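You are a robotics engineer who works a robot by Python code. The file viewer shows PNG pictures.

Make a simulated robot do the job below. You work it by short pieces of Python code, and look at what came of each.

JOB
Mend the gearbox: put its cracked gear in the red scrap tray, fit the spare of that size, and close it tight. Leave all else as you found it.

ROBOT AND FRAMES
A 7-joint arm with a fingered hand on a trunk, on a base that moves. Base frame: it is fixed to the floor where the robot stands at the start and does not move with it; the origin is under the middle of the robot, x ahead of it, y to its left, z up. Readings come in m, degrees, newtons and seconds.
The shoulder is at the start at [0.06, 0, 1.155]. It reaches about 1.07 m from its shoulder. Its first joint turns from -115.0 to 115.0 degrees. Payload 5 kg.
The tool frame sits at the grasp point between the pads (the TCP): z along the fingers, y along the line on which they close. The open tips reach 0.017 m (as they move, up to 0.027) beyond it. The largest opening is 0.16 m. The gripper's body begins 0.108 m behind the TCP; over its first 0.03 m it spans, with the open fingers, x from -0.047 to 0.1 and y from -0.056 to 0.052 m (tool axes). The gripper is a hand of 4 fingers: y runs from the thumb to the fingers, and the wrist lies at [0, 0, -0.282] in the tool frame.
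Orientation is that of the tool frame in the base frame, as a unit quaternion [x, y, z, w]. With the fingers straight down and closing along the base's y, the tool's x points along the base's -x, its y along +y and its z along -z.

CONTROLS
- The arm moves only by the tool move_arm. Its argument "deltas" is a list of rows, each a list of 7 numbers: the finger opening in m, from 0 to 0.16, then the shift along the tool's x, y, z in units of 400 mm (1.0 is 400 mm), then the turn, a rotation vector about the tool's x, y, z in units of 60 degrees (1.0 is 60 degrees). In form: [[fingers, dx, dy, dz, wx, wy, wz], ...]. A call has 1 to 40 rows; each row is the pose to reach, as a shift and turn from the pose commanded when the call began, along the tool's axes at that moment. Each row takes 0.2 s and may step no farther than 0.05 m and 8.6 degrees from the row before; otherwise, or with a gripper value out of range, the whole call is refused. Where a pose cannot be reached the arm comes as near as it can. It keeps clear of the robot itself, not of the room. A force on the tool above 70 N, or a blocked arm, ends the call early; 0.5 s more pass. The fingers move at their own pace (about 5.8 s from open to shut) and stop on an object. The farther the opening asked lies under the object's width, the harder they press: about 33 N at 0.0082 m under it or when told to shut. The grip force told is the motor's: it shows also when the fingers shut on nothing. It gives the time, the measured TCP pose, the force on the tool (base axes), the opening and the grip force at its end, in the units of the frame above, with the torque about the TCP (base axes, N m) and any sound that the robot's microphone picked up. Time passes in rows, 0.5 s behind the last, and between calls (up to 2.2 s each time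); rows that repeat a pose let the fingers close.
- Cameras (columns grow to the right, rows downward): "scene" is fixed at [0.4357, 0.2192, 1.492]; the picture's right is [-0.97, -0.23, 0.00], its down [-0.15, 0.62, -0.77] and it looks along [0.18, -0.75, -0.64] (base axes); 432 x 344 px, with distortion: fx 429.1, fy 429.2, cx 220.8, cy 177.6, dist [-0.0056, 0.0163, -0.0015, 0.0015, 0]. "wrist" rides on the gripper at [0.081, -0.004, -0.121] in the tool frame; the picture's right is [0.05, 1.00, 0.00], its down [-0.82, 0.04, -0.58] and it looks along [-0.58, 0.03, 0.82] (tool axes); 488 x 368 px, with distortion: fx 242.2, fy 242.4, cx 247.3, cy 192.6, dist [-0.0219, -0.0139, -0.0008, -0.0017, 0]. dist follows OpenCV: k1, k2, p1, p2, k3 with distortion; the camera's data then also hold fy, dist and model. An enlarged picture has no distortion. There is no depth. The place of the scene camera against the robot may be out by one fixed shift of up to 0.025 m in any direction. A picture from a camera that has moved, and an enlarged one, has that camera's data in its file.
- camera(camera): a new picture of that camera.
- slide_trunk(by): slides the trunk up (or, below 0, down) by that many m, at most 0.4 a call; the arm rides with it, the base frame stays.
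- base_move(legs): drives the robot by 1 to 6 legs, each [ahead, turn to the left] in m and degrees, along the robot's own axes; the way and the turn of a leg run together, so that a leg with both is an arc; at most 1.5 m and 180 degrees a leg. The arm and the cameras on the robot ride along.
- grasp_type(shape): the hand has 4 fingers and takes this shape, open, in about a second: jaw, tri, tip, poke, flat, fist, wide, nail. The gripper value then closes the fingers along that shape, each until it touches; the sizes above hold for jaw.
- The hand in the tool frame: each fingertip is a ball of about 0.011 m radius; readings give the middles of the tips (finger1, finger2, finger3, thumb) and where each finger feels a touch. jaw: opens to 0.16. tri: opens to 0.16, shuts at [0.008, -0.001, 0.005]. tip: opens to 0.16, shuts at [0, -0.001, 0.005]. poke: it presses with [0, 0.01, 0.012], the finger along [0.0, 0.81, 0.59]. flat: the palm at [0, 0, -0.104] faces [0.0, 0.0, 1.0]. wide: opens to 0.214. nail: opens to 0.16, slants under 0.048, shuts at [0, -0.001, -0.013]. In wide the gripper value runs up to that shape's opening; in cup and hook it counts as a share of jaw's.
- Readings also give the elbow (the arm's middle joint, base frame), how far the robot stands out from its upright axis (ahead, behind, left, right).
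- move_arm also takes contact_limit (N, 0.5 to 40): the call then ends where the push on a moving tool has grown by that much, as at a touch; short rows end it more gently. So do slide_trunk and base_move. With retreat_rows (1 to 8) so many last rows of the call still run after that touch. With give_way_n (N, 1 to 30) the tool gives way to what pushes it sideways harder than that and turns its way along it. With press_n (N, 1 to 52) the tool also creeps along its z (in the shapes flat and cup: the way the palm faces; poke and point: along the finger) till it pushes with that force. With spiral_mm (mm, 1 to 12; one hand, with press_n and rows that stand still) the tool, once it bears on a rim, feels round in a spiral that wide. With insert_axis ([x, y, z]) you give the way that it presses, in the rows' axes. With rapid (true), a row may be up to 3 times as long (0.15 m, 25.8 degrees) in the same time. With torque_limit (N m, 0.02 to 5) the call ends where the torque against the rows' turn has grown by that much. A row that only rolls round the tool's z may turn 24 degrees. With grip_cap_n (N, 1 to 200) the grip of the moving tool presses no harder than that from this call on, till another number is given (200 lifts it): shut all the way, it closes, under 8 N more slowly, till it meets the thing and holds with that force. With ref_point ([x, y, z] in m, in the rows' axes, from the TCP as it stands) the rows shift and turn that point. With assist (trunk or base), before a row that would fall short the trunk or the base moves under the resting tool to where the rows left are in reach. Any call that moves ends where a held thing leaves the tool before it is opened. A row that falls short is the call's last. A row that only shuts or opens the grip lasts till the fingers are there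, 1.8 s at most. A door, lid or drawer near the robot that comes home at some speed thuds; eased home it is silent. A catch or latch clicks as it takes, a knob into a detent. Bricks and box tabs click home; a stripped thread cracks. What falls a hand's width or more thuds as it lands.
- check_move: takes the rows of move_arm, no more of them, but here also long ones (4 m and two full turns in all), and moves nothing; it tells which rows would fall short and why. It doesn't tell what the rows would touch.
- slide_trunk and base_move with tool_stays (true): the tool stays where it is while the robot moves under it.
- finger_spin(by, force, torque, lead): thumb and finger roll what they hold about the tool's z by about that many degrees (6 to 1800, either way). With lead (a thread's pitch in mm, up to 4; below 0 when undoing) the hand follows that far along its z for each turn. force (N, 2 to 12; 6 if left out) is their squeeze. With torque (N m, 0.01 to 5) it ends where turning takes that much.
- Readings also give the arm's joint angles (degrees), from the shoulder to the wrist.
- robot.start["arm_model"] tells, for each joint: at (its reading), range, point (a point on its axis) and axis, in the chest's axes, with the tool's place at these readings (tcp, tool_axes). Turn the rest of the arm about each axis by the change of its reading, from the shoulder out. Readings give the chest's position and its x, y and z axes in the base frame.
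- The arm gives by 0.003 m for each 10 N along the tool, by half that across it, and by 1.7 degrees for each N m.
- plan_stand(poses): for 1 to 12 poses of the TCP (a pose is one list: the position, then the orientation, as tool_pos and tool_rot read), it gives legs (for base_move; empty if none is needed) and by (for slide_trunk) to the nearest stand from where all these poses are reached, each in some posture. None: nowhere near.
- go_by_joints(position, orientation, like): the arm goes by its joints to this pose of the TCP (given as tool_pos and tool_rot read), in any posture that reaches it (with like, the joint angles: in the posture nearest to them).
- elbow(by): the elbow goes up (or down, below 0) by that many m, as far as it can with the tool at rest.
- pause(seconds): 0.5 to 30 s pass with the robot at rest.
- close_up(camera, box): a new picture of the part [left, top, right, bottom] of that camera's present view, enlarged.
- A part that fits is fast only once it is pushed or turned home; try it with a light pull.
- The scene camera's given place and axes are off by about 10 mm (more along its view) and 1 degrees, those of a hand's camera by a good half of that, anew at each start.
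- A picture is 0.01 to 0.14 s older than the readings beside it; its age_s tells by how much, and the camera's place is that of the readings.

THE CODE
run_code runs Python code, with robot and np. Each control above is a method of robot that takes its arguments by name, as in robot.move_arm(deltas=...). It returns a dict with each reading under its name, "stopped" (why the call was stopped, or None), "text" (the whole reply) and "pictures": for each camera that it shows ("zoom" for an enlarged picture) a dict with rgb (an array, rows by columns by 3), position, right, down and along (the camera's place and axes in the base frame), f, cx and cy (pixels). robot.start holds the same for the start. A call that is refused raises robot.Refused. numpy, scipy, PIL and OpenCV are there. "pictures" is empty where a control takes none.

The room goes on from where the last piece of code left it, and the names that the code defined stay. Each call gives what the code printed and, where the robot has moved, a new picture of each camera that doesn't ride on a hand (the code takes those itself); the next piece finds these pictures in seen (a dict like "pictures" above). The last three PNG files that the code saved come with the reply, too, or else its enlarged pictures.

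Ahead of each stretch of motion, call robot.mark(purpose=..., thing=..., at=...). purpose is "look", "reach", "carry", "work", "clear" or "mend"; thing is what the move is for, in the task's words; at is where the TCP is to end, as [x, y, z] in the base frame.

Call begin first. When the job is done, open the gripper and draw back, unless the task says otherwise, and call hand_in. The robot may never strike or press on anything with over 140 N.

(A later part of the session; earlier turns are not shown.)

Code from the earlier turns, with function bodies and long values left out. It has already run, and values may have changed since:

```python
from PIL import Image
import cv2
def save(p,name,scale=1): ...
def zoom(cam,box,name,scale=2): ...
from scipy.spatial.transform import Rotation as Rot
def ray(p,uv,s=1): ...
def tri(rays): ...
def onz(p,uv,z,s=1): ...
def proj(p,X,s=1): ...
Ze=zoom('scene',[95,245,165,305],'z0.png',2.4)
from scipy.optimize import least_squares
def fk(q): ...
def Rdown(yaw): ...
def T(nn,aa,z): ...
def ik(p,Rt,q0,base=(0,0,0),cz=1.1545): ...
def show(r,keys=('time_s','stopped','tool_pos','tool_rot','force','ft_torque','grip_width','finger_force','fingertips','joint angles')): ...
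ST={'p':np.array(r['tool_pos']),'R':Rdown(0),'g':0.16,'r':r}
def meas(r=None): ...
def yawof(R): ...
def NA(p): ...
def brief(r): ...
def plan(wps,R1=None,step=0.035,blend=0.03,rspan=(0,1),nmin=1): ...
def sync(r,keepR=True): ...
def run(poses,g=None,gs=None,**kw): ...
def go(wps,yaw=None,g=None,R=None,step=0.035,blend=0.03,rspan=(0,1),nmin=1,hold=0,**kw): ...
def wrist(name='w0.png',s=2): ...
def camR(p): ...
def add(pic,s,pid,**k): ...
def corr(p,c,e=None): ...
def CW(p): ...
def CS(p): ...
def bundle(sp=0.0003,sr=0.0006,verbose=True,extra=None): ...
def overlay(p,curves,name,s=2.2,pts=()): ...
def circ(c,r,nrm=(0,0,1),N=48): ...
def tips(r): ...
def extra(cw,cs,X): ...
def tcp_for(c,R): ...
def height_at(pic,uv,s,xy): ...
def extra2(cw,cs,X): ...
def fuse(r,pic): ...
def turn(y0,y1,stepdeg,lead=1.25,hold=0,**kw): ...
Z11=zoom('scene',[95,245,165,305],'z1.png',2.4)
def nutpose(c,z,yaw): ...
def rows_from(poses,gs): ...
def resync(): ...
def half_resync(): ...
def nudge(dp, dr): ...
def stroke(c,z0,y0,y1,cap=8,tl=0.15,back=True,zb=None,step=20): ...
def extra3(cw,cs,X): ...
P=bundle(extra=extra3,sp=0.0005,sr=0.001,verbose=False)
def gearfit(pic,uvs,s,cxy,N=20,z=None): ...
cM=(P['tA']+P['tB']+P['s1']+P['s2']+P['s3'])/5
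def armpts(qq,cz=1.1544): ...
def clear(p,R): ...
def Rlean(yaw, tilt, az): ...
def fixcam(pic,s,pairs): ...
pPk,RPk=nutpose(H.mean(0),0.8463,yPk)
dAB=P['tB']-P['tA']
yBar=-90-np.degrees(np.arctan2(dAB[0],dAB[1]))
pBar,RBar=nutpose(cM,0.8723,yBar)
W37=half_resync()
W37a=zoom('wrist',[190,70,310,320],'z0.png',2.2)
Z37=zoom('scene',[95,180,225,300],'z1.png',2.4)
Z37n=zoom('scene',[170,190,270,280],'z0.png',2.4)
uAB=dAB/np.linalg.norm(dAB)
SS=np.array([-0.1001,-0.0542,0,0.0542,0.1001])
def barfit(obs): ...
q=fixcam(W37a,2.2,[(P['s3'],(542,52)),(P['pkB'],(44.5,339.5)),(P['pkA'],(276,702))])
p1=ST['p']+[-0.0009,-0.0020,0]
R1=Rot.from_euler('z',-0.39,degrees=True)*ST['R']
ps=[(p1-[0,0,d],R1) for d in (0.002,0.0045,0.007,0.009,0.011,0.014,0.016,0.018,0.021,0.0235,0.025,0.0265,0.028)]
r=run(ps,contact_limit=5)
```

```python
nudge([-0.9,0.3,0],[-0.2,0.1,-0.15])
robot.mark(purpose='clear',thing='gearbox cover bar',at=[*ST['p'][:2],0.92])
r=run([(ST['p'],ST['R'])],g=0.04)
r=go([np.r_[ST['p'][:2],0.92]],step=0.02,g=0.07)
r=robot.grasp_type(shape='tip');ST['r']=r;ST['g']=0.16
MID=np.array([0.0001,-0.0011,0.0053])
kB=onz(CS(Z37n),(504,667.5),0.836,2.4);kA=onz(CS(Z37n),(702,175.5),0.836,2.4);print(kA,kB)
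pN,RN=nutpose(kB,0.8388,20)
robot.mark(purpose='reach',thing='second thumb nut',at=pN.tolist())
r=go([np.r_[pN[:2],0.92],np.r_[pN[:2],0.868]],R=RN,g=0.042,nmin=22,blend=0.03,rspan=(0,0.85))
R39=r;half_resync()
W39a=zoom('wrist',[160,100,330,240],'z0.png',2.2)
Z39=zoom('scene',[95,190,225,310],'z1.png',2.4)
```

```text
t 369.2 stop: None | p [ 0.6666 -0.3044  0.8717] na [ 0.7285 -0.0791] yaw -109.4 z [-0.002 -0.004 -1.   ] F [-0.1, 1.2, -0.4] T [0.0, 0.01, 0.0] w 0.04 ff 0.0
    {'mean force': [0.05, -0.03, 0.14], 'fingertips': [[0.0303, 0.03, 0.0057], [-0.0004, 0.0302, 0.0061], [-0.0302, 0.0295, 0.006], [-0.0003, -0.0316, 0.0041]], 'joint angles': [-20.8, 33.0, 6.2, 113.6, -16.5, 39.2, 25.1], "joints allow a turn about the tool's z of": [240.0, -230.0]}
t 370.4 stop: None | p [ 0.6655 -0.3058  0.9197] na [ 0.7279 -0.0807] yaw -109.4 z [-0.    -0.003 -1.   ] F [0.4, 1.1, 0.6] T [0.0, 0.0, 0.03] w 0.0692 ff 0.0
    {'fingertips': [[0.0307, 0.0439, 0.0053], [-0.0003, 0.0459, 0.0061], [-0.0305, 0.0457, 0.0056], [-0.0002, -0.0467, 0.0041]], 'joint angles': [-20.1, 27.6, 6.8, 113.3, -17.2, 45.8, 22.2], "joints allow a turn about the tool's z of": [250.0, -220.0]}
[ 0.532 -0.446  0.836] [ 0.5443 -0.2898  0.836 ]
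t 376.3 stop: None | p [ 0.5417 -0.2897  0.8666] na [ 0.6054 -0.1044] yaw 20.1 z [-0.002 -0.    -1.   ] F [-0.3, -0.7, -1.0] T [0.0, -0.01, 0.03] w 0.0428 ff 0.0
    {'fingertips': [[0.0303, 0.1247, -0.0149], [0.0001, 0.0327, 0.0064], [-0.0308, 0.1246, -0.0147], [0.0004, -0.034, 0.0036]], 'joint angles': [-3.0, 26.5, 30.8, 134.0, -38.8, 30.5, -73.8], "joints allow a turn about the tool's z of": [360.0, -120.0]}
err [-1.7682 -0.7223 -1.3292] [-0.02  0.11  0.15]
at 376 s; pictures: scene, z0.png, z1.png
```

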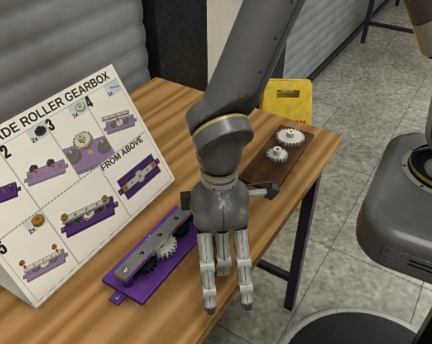

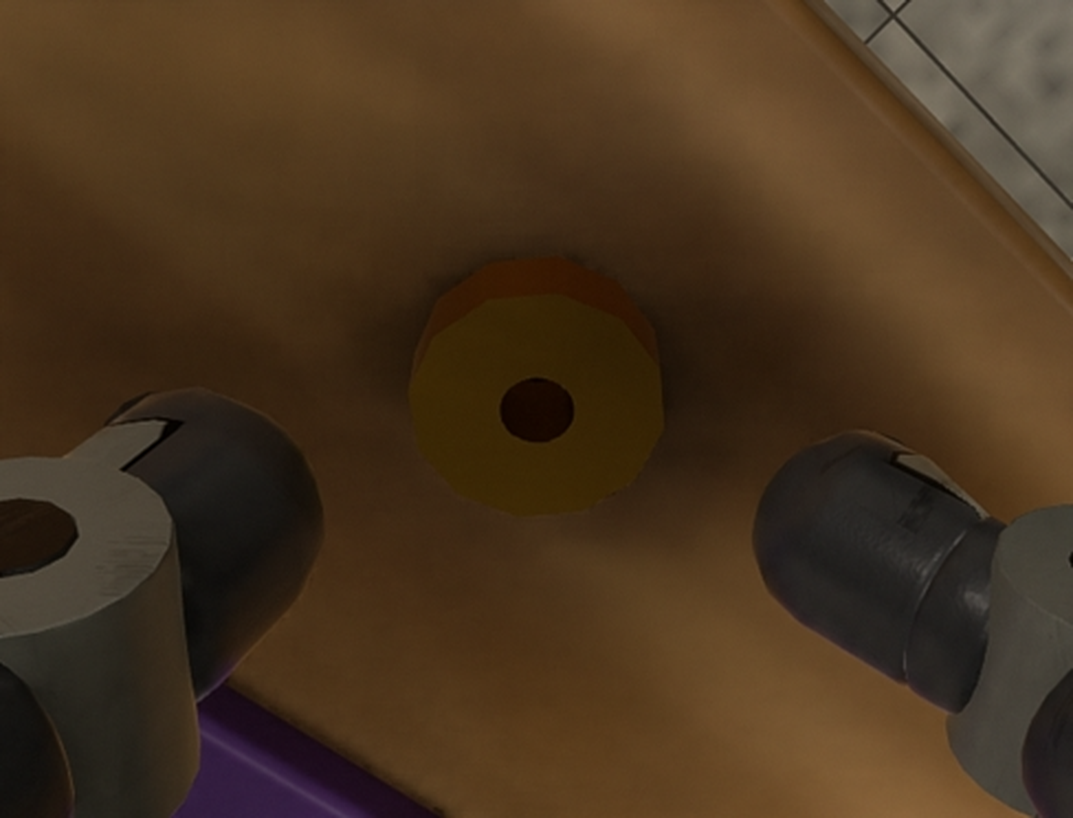

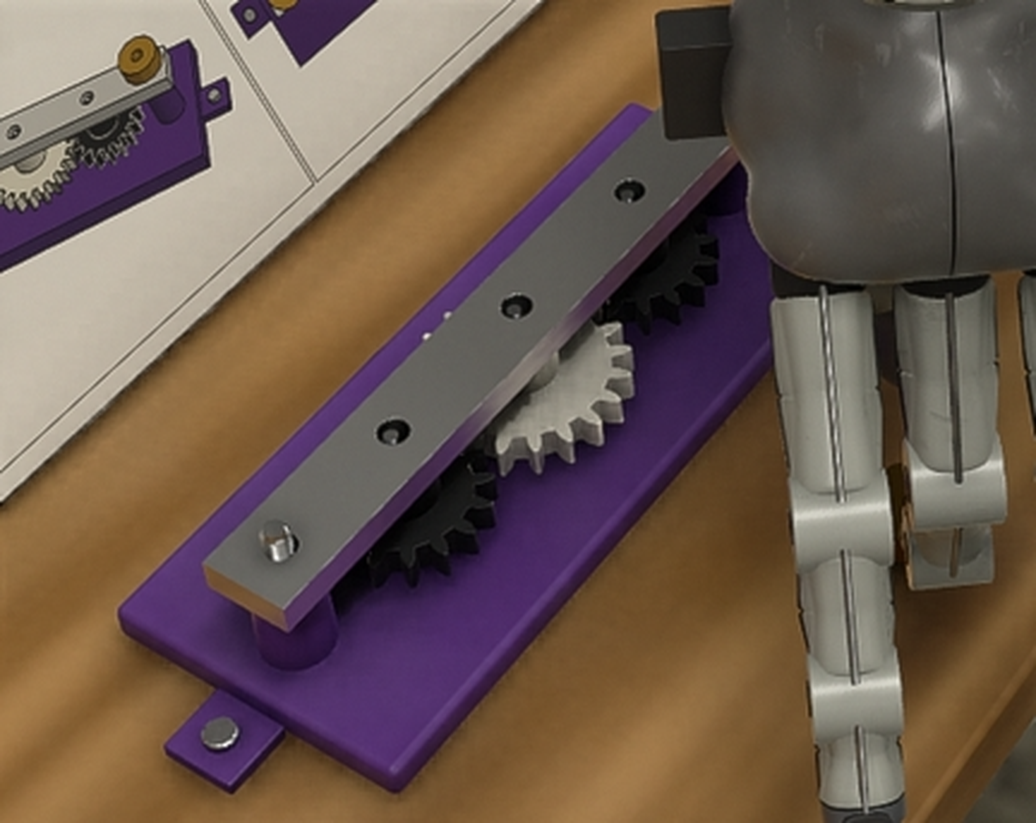

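```python
print(onz(CW(W39a),(537,410),0.836,2.2))
nudge([-1.4,-0.5,-0.6],[0,0,0])
ps=plan([pN+[0,0,0.004]],RN,step=0.01)+[(pN+[0,0,d],RN) for d in (0.002,0.001,0.0)]
r=run(ps,g=0.038,contact_limit=2);R40=r
half_resync()
W40a=zoom('wrist',[160,120,330,260],'z0.png',2.2)
```

```text
[ 0.5444 -0.2897  0.836 ]
t 378.4 stop: None | p [ 0.5456 -0.2892  0.8383] na [ 0.6089 -0.1027] yaw 20.3 z [-0.002 -0.002 -1.   ] F [0.2, 0.4, 0.9] T [-0.05, -0.05, 0.01] w 0.037 ff 0.1
    {'fingertips': [[0.0303, 0.1247, -0.0149], [-0.0002, 0.0296, 0.006], [-0.0298, 0.1219, -0.0118], [0.0007, -0.0313, 0.0043]], 'touch': [None, None, None, [-0.0024, -0.0343, 0.019]], 'joint angles': [-7.2, 30.4, 26.3, 133.4, -42.3, 26.4, -68.6], "joints allow a turn about the tool's z of": [350.0, -120.0]}
err [ 0.6662 -0.5045 -0.3973] [-0.13  0.09  0.28]
at 378 s; pictures: scene, z0.png
```

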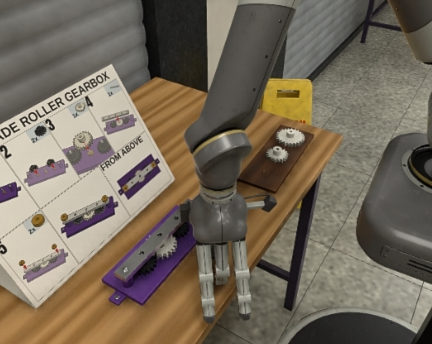

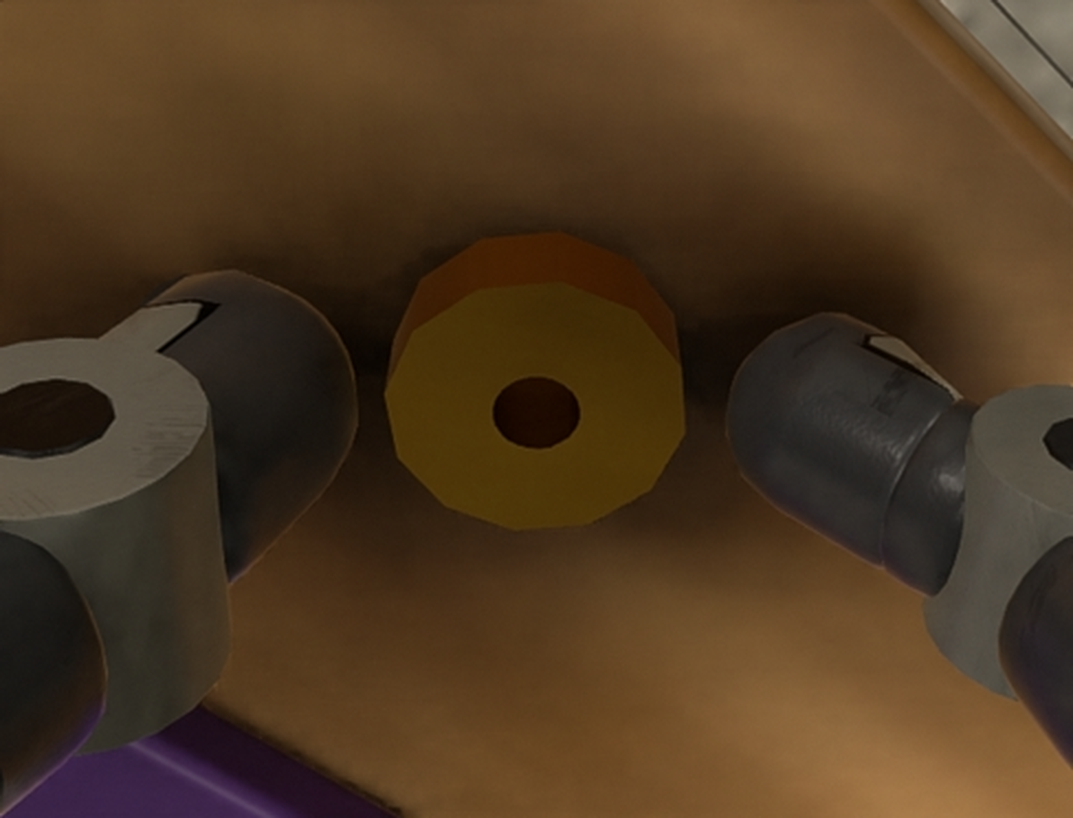

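```python
p1=ST['p']+RN.apply([0.0006,0,-0.0002])
r=run([(p1,RN)]*3,gs=[0.038,0,0],grip_cap_n=10)
cB=P['tB'];pH,RH=nutpose(cB,0.902,72)
if 0.021<r['grip_width']<0.03 and r['finger_force']>6:
    robot.mark(purpose='carry',thing='second thumb nut',at=nutpose(cB,0.8945,72)[0].tolist())
    r=go([np.r_[p1[:2],0.92],np.r_[pH[:2],0.925],pH],R=RH,step=0.02,blend=0.03,rspan=(0.1,0.9))
R41=r;half_resync()
W41a=zoom('wrist',[160,50,330,260],'z0.png',2.2)
Z41=zoom('scene',[95,240,165,300],'z1.png',2.4)
```

```text
t 380.1 stop: None | p [ 0.5438 -0.2887  0.8382] na [ 0.607  -0.1028] yaw 20.1 z [-0.002 -0.    -1.   ] F [0.0, 0.1, 0.6] T [-0.01, -0.01, 0.0] w 0.0269 ff 10.1
    {'mean force': [0.31, -0.28, 0.48], 'fingertips': [[0.0305, 0.1083, -0.0019], [-0.0005, 0.0222, 0.0065], [-0.0301, 0.1083, -0.0021], [-0.0001, -0.0251, 0.0036]], 'touch': [None, [0.0005, 0.0141, 0.0057], None, [-0.0022, -0.0144, 0.004]], 'joint angles': [-7.2, 30.4, 26.3, 133.6, -42.3, 26.3, -68.5], "joints allow a turn about the tool's z of": [350.0, -120.0]}
t 384.0 stop: None | p [ 0.6977 -0.2077  0.9016] na [0.7276 0.0225] yaw 72.2 z [ 0.     0.003 -1.   ] F [0.0, -0.7, -0.3] T [-0.03, 0.0, -0.02] w 0.0269 ff 10.9
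    {'fingertips': [[0.0299, 0.0943, 0.0042], [-0.0005, 0.0222, 0.0065], [-0.0293, 0.0949, 0.004], [-0.0001, -0.0251, 0.0036]], 'touch': [None, [0.0008, 0.0142, 0.0065], None, [-0.0018, -0.0152, 0.0044]], 'joint angles': [-4.0, 43.0, 41.1, 102.4, -51.4, 56.9, -130.3], "joints allow a turn about the tool's z of": [360.0, -50.0]}
err [ 0.8131  0.6395 -1.3353] [ 0.16 -0.03  0.18]
at 384 s; pictures: scene, z0.png, z1.png
```

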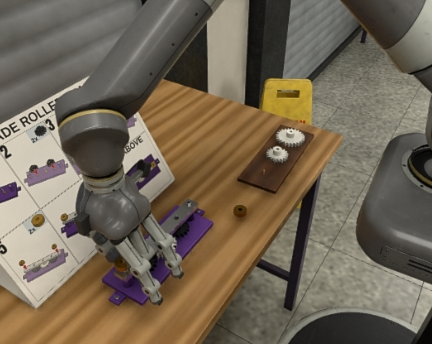

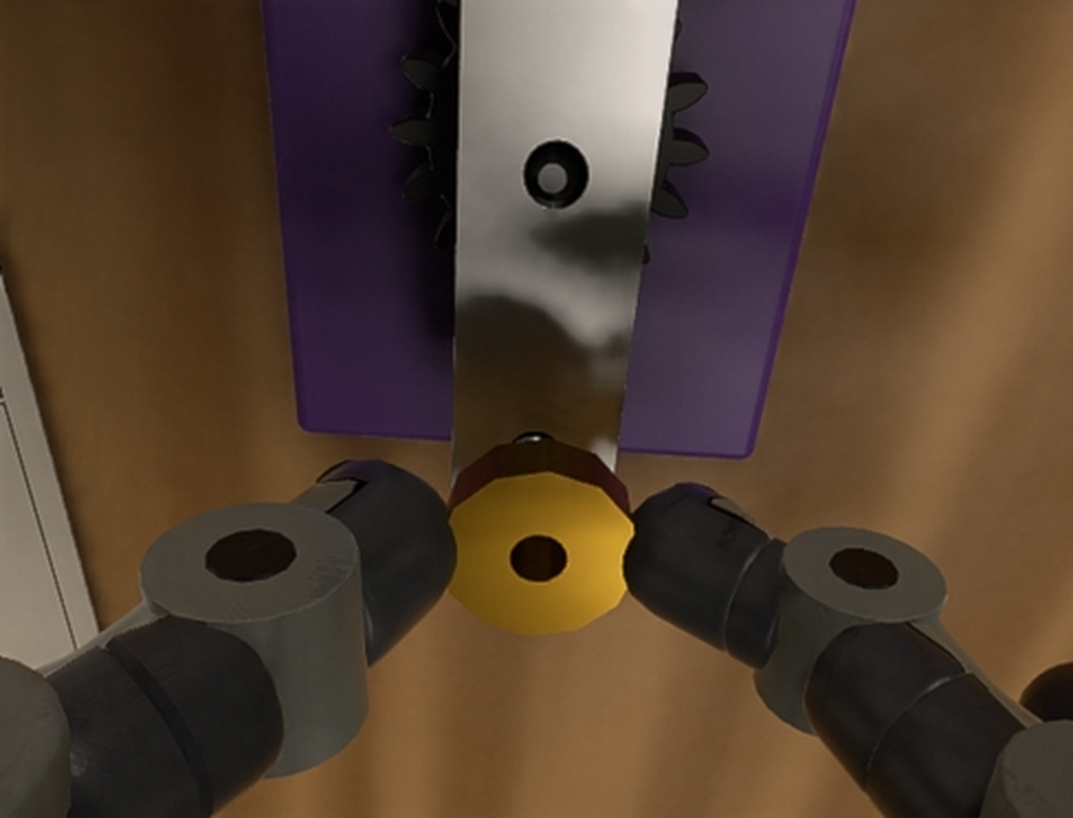

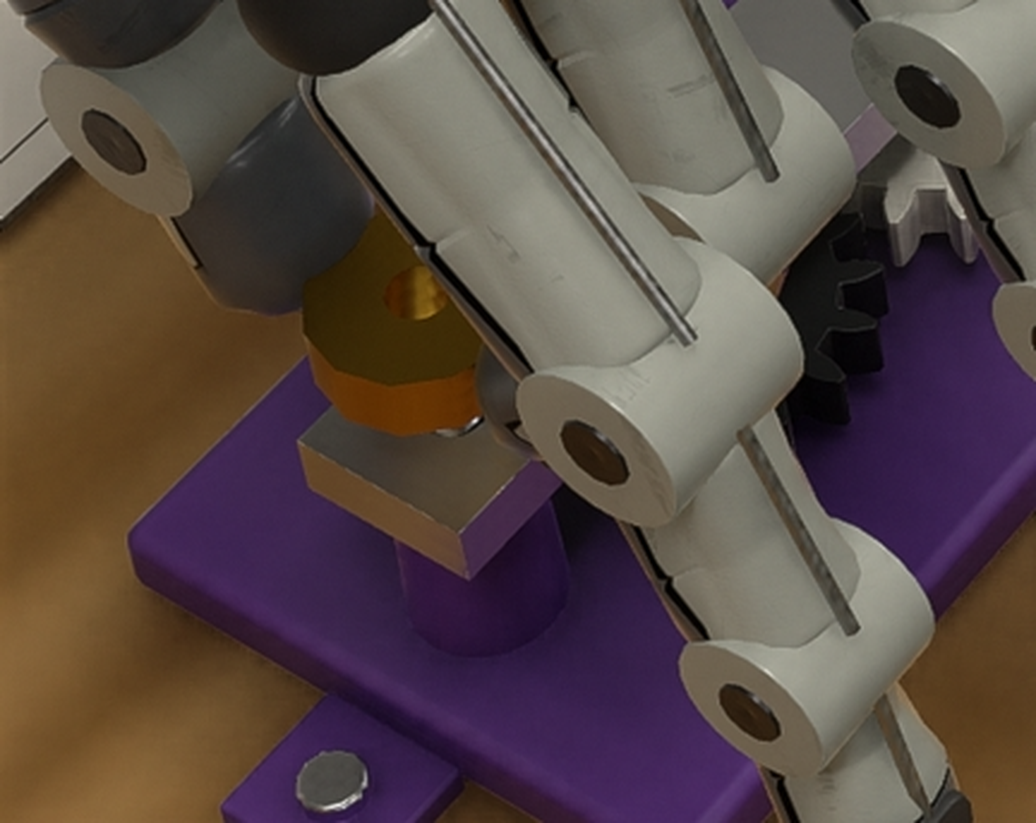

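```python
q=fixcam(W41a,2.2,[(P['s3'],(552,178))]);Xn,e=tri([ray(q,(538.5,558),2.2),ray(CS(Z41),(417,292),2.4)]);off=Xn-P['tB'];print(Xn,e,off*1000)
if np.linalg.norm(off[:2])<0.004:
    nudge([off[0]*1000,off[1]*1000,-0.5],[0.1,0,0])
    robot.mark(purpose='work',thing='second thumb nut',at=nutpose(cB,0.8945,72)[0].tolist())
    r=run([nutpose(cB,z,72) for z in (0.9005,0.899,0.8975,0.896,0.895,0.894,0.893,0.892,0.891)],contact_limit=3)
R42=r;half_resync()
W42a=zoom('wrist',[160,50,330,260],'z0.png',2.2)
Z42=zoom('scene',[95,245,165,305],'z1.png',2.4)
```

```text
[ 0.6974 -0.2063  0.8983] [0.3, 0.3] [-0.7187  1.7771 18.6101]
t 386.4 stop: stopped in row 9: the force on the tool changed by as much as was asked; the commanded pose now lies on the row's line, as far along as the tool got | p [ 0.698  -0.2092  0.8928] na [0.7284 0.0212] yaw 72.2 z [-0.001  0.004 -1.   ] F [-0.9, -0.5, 0.6] T [0.03, 0.03, 0.0] w 0.027 ff 10.1
    {'fingertips': [[0.0299, 0.0943, 0.0042], [-0.0005, 0.0222, 0.0065], [-0.0293, 0.0949, 0.004], [0.0001, -0.0263, 0.004]], 'touch': [None, [0.0005, 0.0148, 0.006], None, [-0.0016, -0.0148, 0.003]], 'joint angles': [-4.2, 43.7, 40.7, 102.4, -51.7, 56.1, -129.8], "joints allow a turn about the tool's z of": [360.0, -50.0], 'stopped in row 9': "the force on the tool changed by as much as was asked; the commanded pose now lies on the row's line, as far along as the tool got"}
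err [0.2382 0.4125 0.2161] [0.25 0.04 0.18]
at 386 s; pictures: scene, z0.png, z1.png
```

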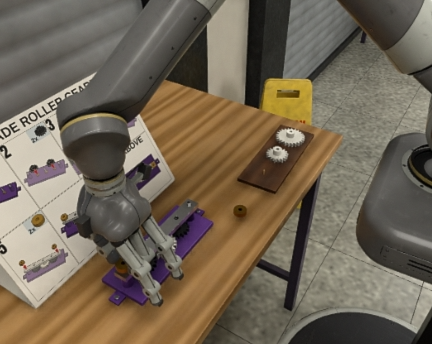

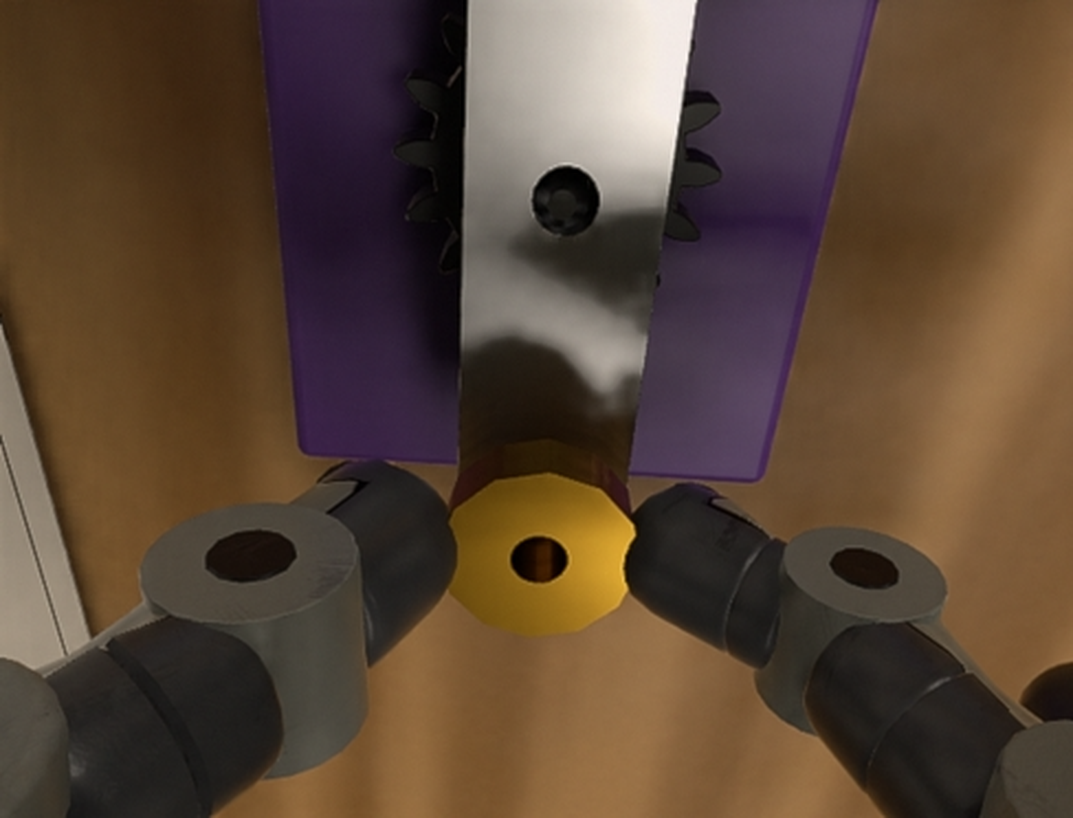

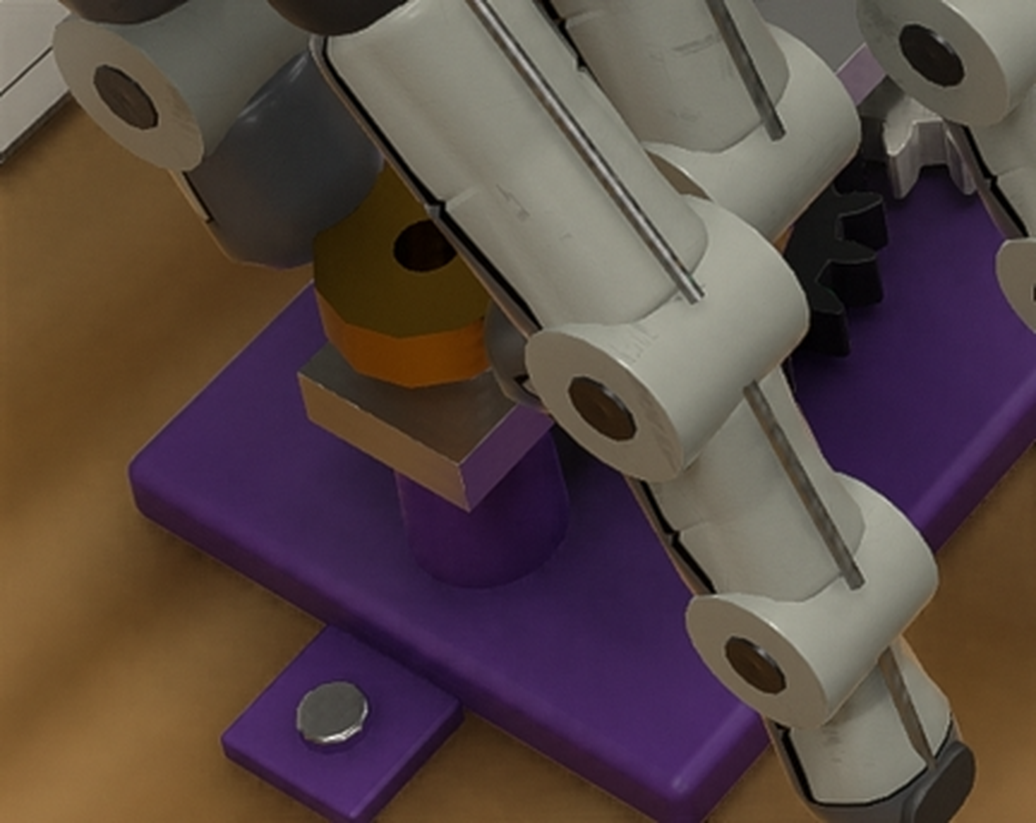

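```python
print(height_at(CS(Z42),(427,245),2.4,cB))
z0=ST['p'][2];ST['p']=nutpose(cB,z0,72)[0]
ys=np.linspace(72,-228,17)[1:]
r=run([nutpose(cB,z0-0.0006+(y-72)/360*0.00125,y) for y in ys],torque_limit=0.15)
half_resync()
W43a=zoom('wrist',[160,120,330,260],'z0.png',2.2)
Z43=zoom('scene',[95,245,165,305],'z1.png',2.4)
```

```text
[ 0.6982 -0.208   0.8917]
t 390.0 stop: None | p [ 0.6984 -0.2099  0.8919] na [0.729  0.0206] yaw 131.9 z [ 0.004  0.    -1.   ] F [-1.0, 3.1, 2.6] T [-0.01, -0.01, 0.04] w 0.0276 ff 10.1
    {'fingertips': [[0.0299, 0.0943, 0.0042], [-0.0003, 0.0206, 0.0046], [-0.0293, 0.0949, 0.004], [0.0004, -0.0265, 0.0028]], 'touch': [None, [0.0012, 0.0126, 0.006], None, [-0.0008, -0.0156, 0.0031]], 'joint angles': [-55.7, 39.2, -26.8, 102.7, 11.0, 50.9, 125.5], "joints allow a turn about the tool's z of": [110.0, -350.0]}
err [ 1.5705 -1.1864  0.4201] [ 0.01 -0.26 -0.05]
at 390 s; pictures: scene, z0.png, z1.png
```

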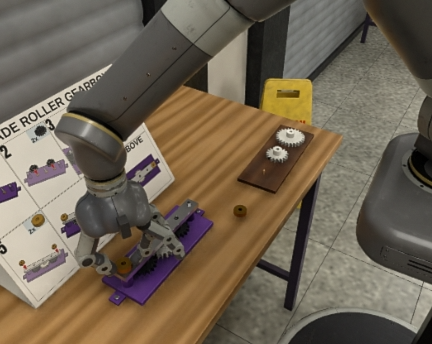

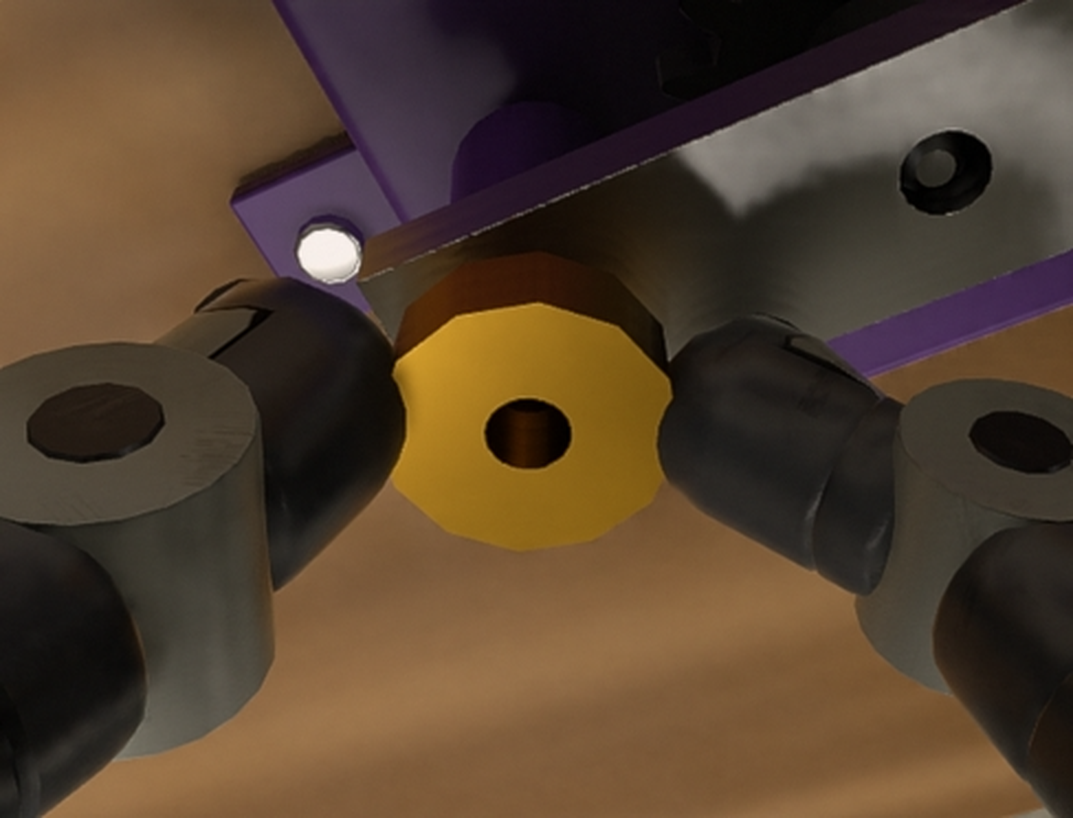

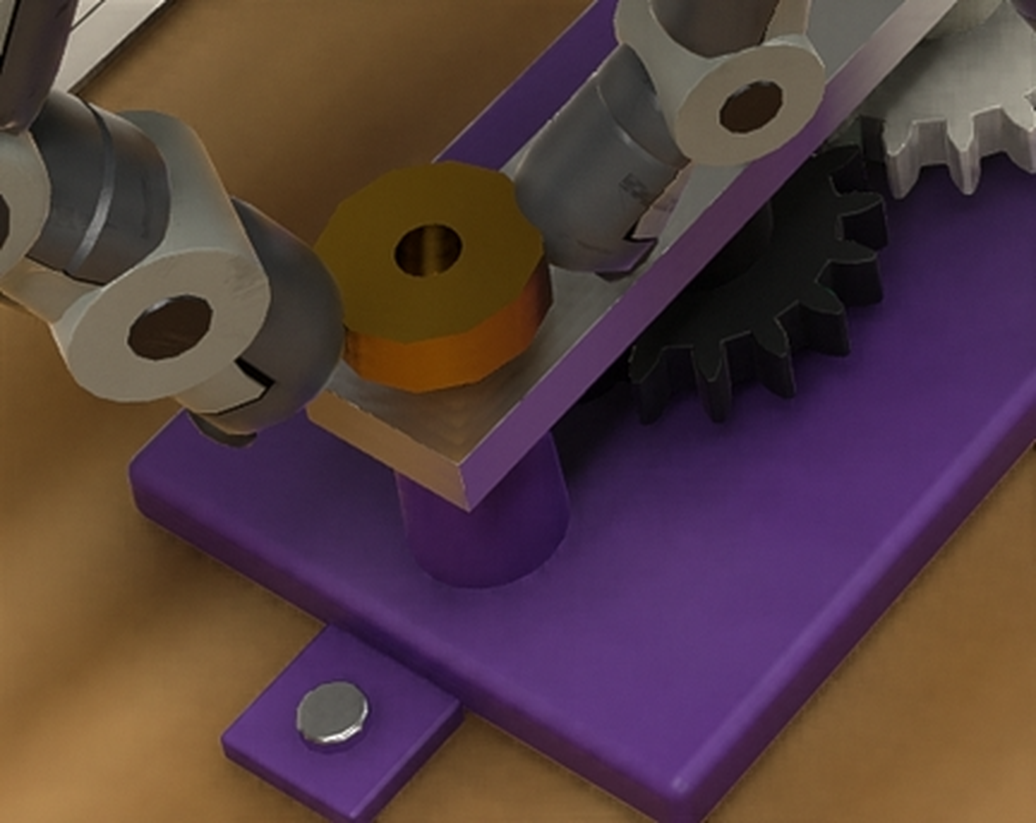

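```python
nudge([0.9,-0.9,0.2],[0.1,-0.1,0])
def tstroke(c,z0,z1,y0,y1,yfrom,cap=10,tl=0.12,step=19):
    N=int(np.ceil(abs(yfrom-y0)/22));zs=ST['p'][2];zb=max(z0,0.8922)
    ps=[nutpose(c,zb,yfrom)]*2+[nutpose(c,zb+(z0-zb)*((i+1)/N)**4,y) for i,y in enumerate(np.linspace(yfrom,y0,N+1)[1:])]
    ps+=[ps[-1]]*2
    r=run(ps,gs=[0.038]*(len(ps)-1)+[0],grip_cap_n=cap)
    if r['stopped'] or not 0.021<r['grip_width']<0.031: r['stopped']=r['stopped'] or 'grip';return r
    N=int(np.ceil(abs(y1-y0)/step))
    return run([nutpose(c,z0+(z1-z0)*(y-y0)/(y1-y0),y) for y in np.linspace(y0,y1,N+1)[1:]],torque_limit=tl)
for z0,z1 in ((0.8930,0.8920),(0.8925,0.8916),(0.8920,0.8914)):
    r=tstroke(cB,z0,z1,72,-228,-228)
    if r['stopped']: break
half_resync()
W44a=zoom('wrist',[160,120,330,260],'z0.png',2.2)
Z44=zoom('scene',[95,245,165,305],'z1.png',2.4)
```

```text
t 395.4 stop: None | p [ 0.6964 -0.2084  0.893 ] na [0.7266 0.0214] yaw 72.0 z [ 0.002  0.001 -1.   ] F [-0.6, 0.0, 0.3] T [0.0, 0.03, 0.06] w 0.0262 ff 9.7
    {'mean force': [0.1, 0.02, 0.1], 'fingertips': [[0.0299, 0.1091, -0.0037], [-0.0001, 0.0217, 0.0058], [-0.0298, 0.1098, -0.0033], [-0.0001, -0.0278, 0.0041]], 'touch': [None, [-0.001, 0.0134, 0.0061], None, [0.0009, -0.0168, 0.0039]], 'joint angles': [-5.1, 43.2, 39.6, 102.8, -51.0, 55.3, -129.6], "joints allow a turn about the tool's z of": [360.0, -50.0]}
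t 399.0 stop: None | p [ 0.6985 -0.2099  0.8912] na [0.7291 0.0207] yaw 132.0 z [-0.002 -0.004 -1.   ] F [-0.5, 0.3, -1.5] T [-0.03, 0.01, 0.02] w 0.025 ff 10.0
    {'fingertips': [[0.0298, 0.0968, 0.005], [-0.0001, 0.0217, 0.0058], [-0.0303, 0.0982, 0.0042], [-0.0001, -0.0278, 0.0041]], 'touch': [None, [0.0004, 0.0147, 0.006], None, [0.0004, -0.0163, 0.0049]], 'joint angles': [-55.5, 39.4, -26.4, 102.5, 10.3, 51.3, 125.9], "joints allow a turn about the tool's z of": [110.0, -350.0]}
t 404.9 stop: None | p [ 0.6974 -0.2091  0.8926] na [0.7278 0.0211] yaw 72.3 z [-0.004 -0.001 -1.   ] F [0.8, -0.6, -1.0] T [0.0, -0.02, 0.03] w 0.024 ff 10.2
    {'mean force': [0.36, -0.28, 0.39], 'fingertips': [[0.0301, 0.1115, -0.0044], [-0.0001, 0.0217, 0.0058], [-0.0299, 0.1117, -0.0035], [0.0004, -0.0256, 0.0032]], 'touch': [None, [-0.001, 0.0127, 0.006], None, [0.0014, -0.0158, 0.0043]], 'joint angles': [-5.0, 43.4, 39.8, 102.4, -51.4, 56.1, -130.1], "joints allow a turn about the tool's z of": [360.0, -50.0]}
t 408.6 stop: None | p [ 0.6975 -0.2097  0.891 ] na [0.7281 0.0206] yaw 131.6 z [ 0.003 -0.003 -1.   ] F [2.6, 1.9, 0.1] T [0.0, -0.03, 0.02] w 0.024 ff 10.3
    {'fingertips': [[0.0303, 0.0956, 0.0041], [-0.0001, 0.0217, 0.0058], [-0.0299, 0.0952, 0.0046], [0.0004, -0.0254, 0.0044]], 'touch': [None, [-0.0013, 0.0128, 0.0051], None, [0.0012, -0.0161, 0.0039]], 'joint angles': [-55.7, 39.3, -26.5, 102.6, 10.4, 51.0, 126.3], "joints allow a turn about the tool's z of": [110.0, -350.0]}
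t 415.1 stop: None | p [ 0.6979 -0.2088  0.8908] na [0.7281 0.0215] yaw 72.2 z [-0.002 -0.004 -1.   ] F [2.0, -1.1, -0.2] T [0.03, 0.04, -0.04] w 0.0236 ff 9.8
    {'mean force': [0.62, -0.17, 0.06], 'fingertips': [[0.0302, 0.0977, 0.004], [-0.0002, 0.0221, 0.0068], [-0.0297, 0.0979, 0.0031], [0.0004, -0.0254, 0.0044]], 'touch': [None, [0.0009, 0.0141, 0.0049], None, [-0.0013, -0.0148, 0.0041]], 'joint angles': [-4.6, 43.8, 40.5, 102.5, -52.4, 56.3, -129.2], "joints allow a turn about the tool's z of": [360.0, -50.0]}
t 418.8 stop: None | p [ 0.6976 -0.2087  0.8924] na [0.7278 0.0215] yaw 131.5 z [-0.002  0.001 -1.   ] F [3.6, 1.8, 0.3] T [-0.05, -0.04, 0.02] w 0.0234 ff 10.1
    {'fingertips': [[0.0297, 0.0956, 0.0047], [-0.0001, 0.0211, 0.0054], [-0.0293, 0.094, 0.0033], [0.0004, -0.0254, 0.0044]], 'touch': [None, [0.0015, 0.0122, 0.0059], None, [-0.0008, -0.0146, 0.0041]], 'joint angles': [-54.7, 39.0, -25.4, 102.7, 9.8, 50.6, 127.0], "joints allow a turn about the tool's z of": [110.0, -350.0]}
err [ 0.1264 -0.1174  0.6258] [ 0.05  0.1  -0.52]
at 419 s; pictures: scene, z0.png, z1.png
```

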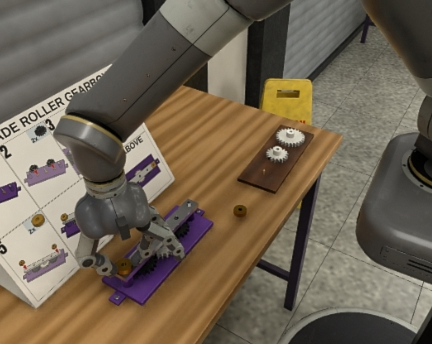

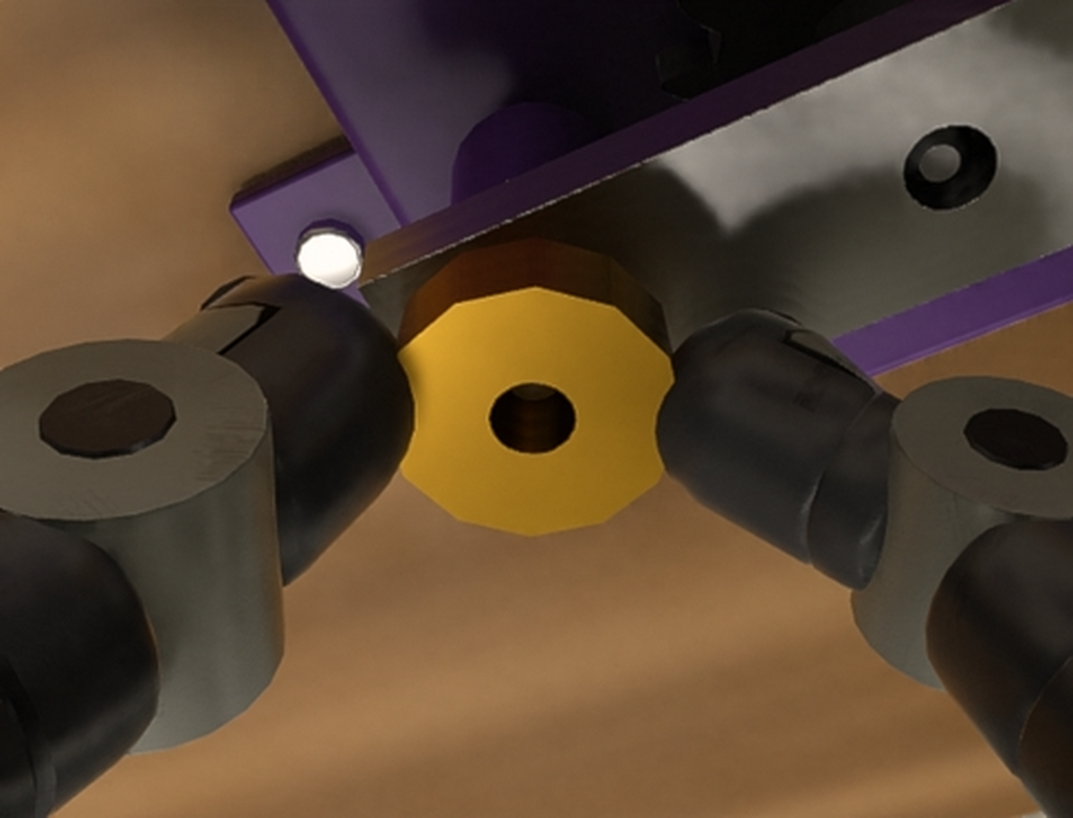

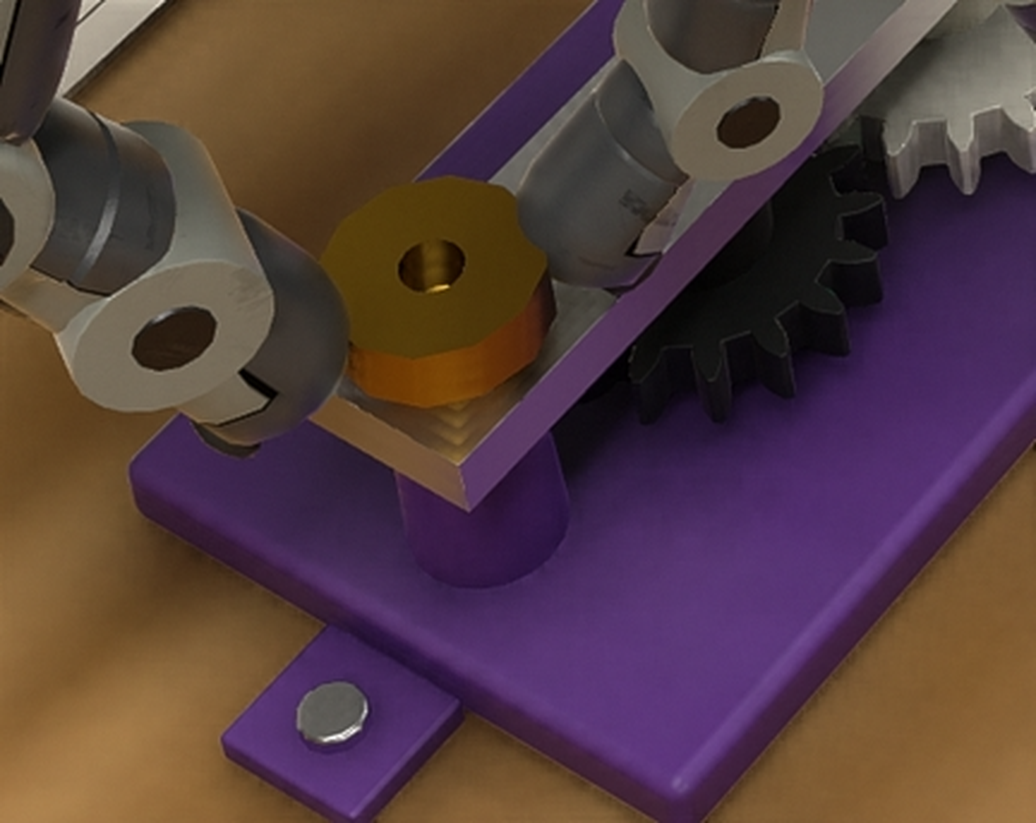

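```python
def windback(c,z0,y0,yfrom,cap):
    N=int(np.ceil(abs(yfrom-y0)/22));zb=max(z0,0.8922)
    ps=[nutpose(c,zb,yfrom)]*2+[nutpose(c,zb+(z0-zb)*((i+1)/N)**4,y) for i,y in enumerate(np.linspace(yfrom,y0,N+1)[1:])]
    ps+=[ps[-1]]*2
    return run(ps,gs=[0.038]*(len(ps)-1)+[0],grip_cap_n=cap)
nudge([-0.5,-0.2,0],[0,0,0])
r=windback(cB,0.8915,88,-228,12)
if not r['stopped'] and 0.021<r['grip_width']<0.031:
    ys=list(np.linspace(88,-100,11)[1:])+list(np.arange(-106,-229,-6))
    r=run([nutpose(cB,0.8915-0.0003*(88-y)/316,y) for y in ys],torque_limit=0.15)
R45=r;half_resync()
W45a=zoom('wrist',[160,120,330,260],'z0.png',2.2)
Z45=zoom('scene',[95,245,165,305],'z1.png',2.4)
```

```text
t 425.1 stop: None | p [ 0.6978 -0.209   0.8909] na [0.7281 0.0213] yaw 88.1 z [-0.001 -0.001 -1.   ] F [2.4, 0.7, 0.0] T [0.02, 0.01, 0.03] w 0.0236 ff 11.9
    {'mean force': [0.88, 0.17, -0.06], 'fingertips': [[0.0297, 0.1092, -0.0021], [-0.0001, 0.0211, 0.0054], [-0.0297, 0.1065, -0.0013], [0.0004, -0.0254, 0.0044]], 'touch': [None, [-0.0003, 0.0134, 0.0059], None, [0.0005, -0.0148, 0.0038]], 'joint angles': [-2.8, 44.8, 42.8, 102.6, -54.7, 56.8, -143.9], "joints allow a turn about the tool's z of": [360.0, -30.0]}
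t 431.7 stop: stopped in row 30: the torque grew by the amount asked; the commanded pose is now the measured one | p [ 0.6987 -0.2073  0.8906] na [0.7284 0.0232] yaw 145.8 z [ 0. -0. -1.] F [1.5, 0.2, 0.1] T [-0.03, 0.0, 0.17] w 0.0228 ff 11.8
    {'fingertips': [[0.0302, 0.1033, 0.0014], [-0.0001, 0.0224, 0.0064], [-0.0295, 0.1027, 0.0014], [0.0004, -0.0254, 0.0044]], 'touch': [None, [-0.0009, 0.0139, 0.0061], None, [0.0013, -0.0138, 0.0042]], 'joint angles': [-52.1, 38.6, -21.8, 102.5, 6.8, 49.8, 115.4], "joints allow a turn about the tool's z of": [120.0, -330.0], 'stopped in row 30': 'the torque grew by the amount asked; the commanded pose is now the measured one'}
err [-0.1211 -0.371   0.1   ] [0. 0. 0.]
at 432 s; pictures: scene, z0.png, z1.png
```

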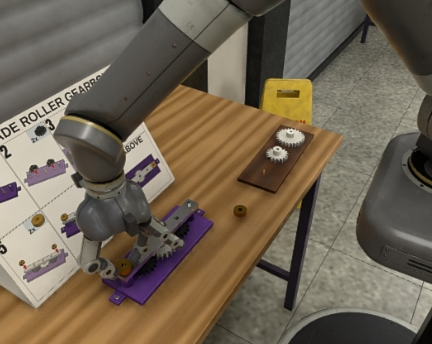

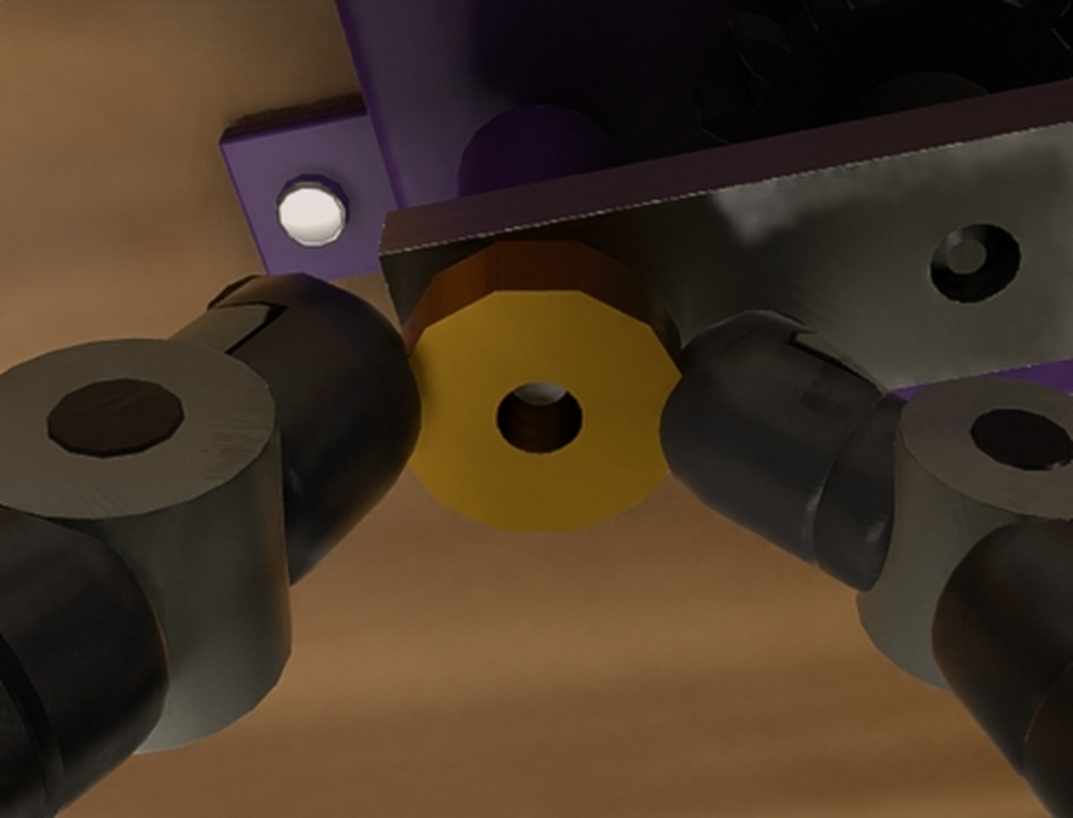

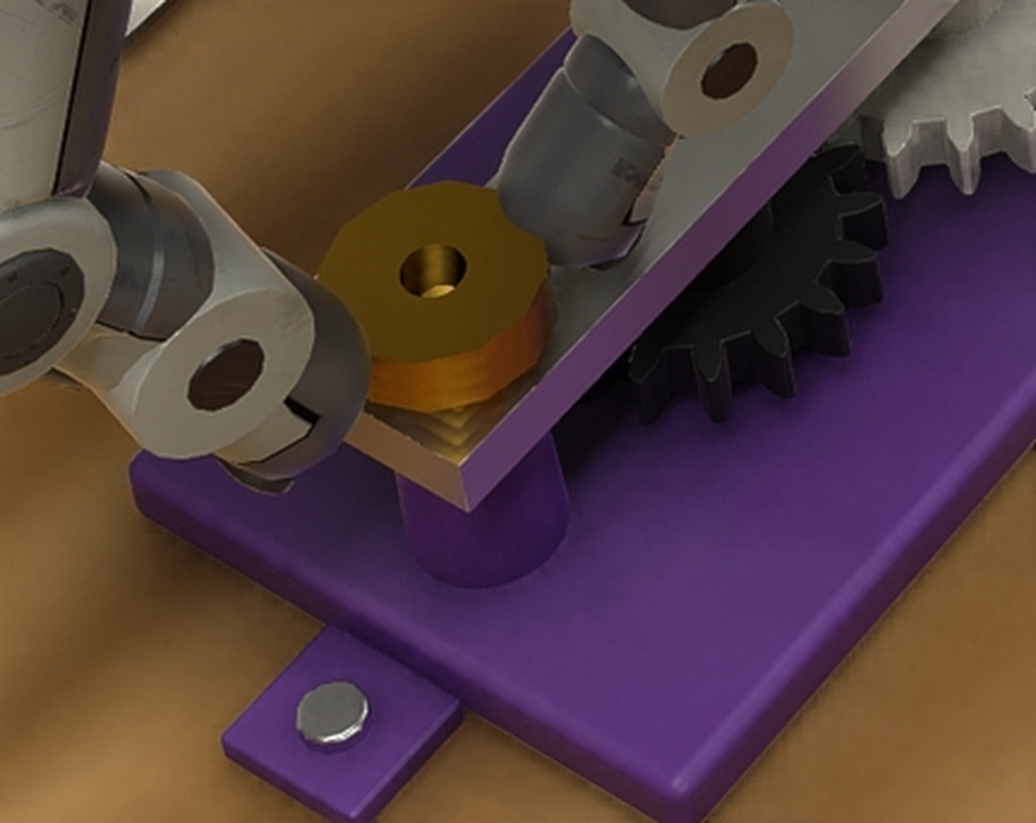

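```python
def crop(p,box,s=2.4,k=3):
    im=Image.fromarray(np.asarray(p['rgb']).astype(np.uint8));w,h=box[2]-box[0],box[3]-box[1]
    return im.resize((int(w*k),int(h*k)),Image.LANCZOS,box=[b/s for b in box])
im=Image.new('RGB',(1120,560));im.paste(crop(Ze,[295,160,575,440],k=2),(0,0));im.paste(crop(Z45,[295,160,575,440],k=2),(560,0));im.save('d.png')
def shift(p0,p1,box,s=2.4):
    b=[int(x/s) for x in box];g0=cv2.cvtColor(p0['rgb'].astype(np.uint8),cv2.COLOR_RGB2GRAY).astype(np.float32);g1=cv2.cvtColor(p1['rgb'].astype(np.uint8),cv2.COLOR_RGB2GRAY).astype(np.float32)
    M=np.array([[1,0,b[0]],[0,1,b[1]]],np.float32)
    c,M=cv2.findTransformECC(g0[b[1]:b[3],b[0]:b[2]],g1,M,cv2.MOTION_TRANSLATION,(3,100,1e-6),None,1);return (M[:,2]-b[:2])*s,c
for z in (Z11,Z44,Z45): print(shift(Ze,z,[390,232,478,280]))
```

```text
(array([ 1.4759, -0.4688]), 0.8576219432575489)
(array([-0.5336, -4.1894]), 0.8715902505061225)
(array([1.5614, 0.6561]), 0.8829883816007202)
at 432 s; pictures: d.png
```

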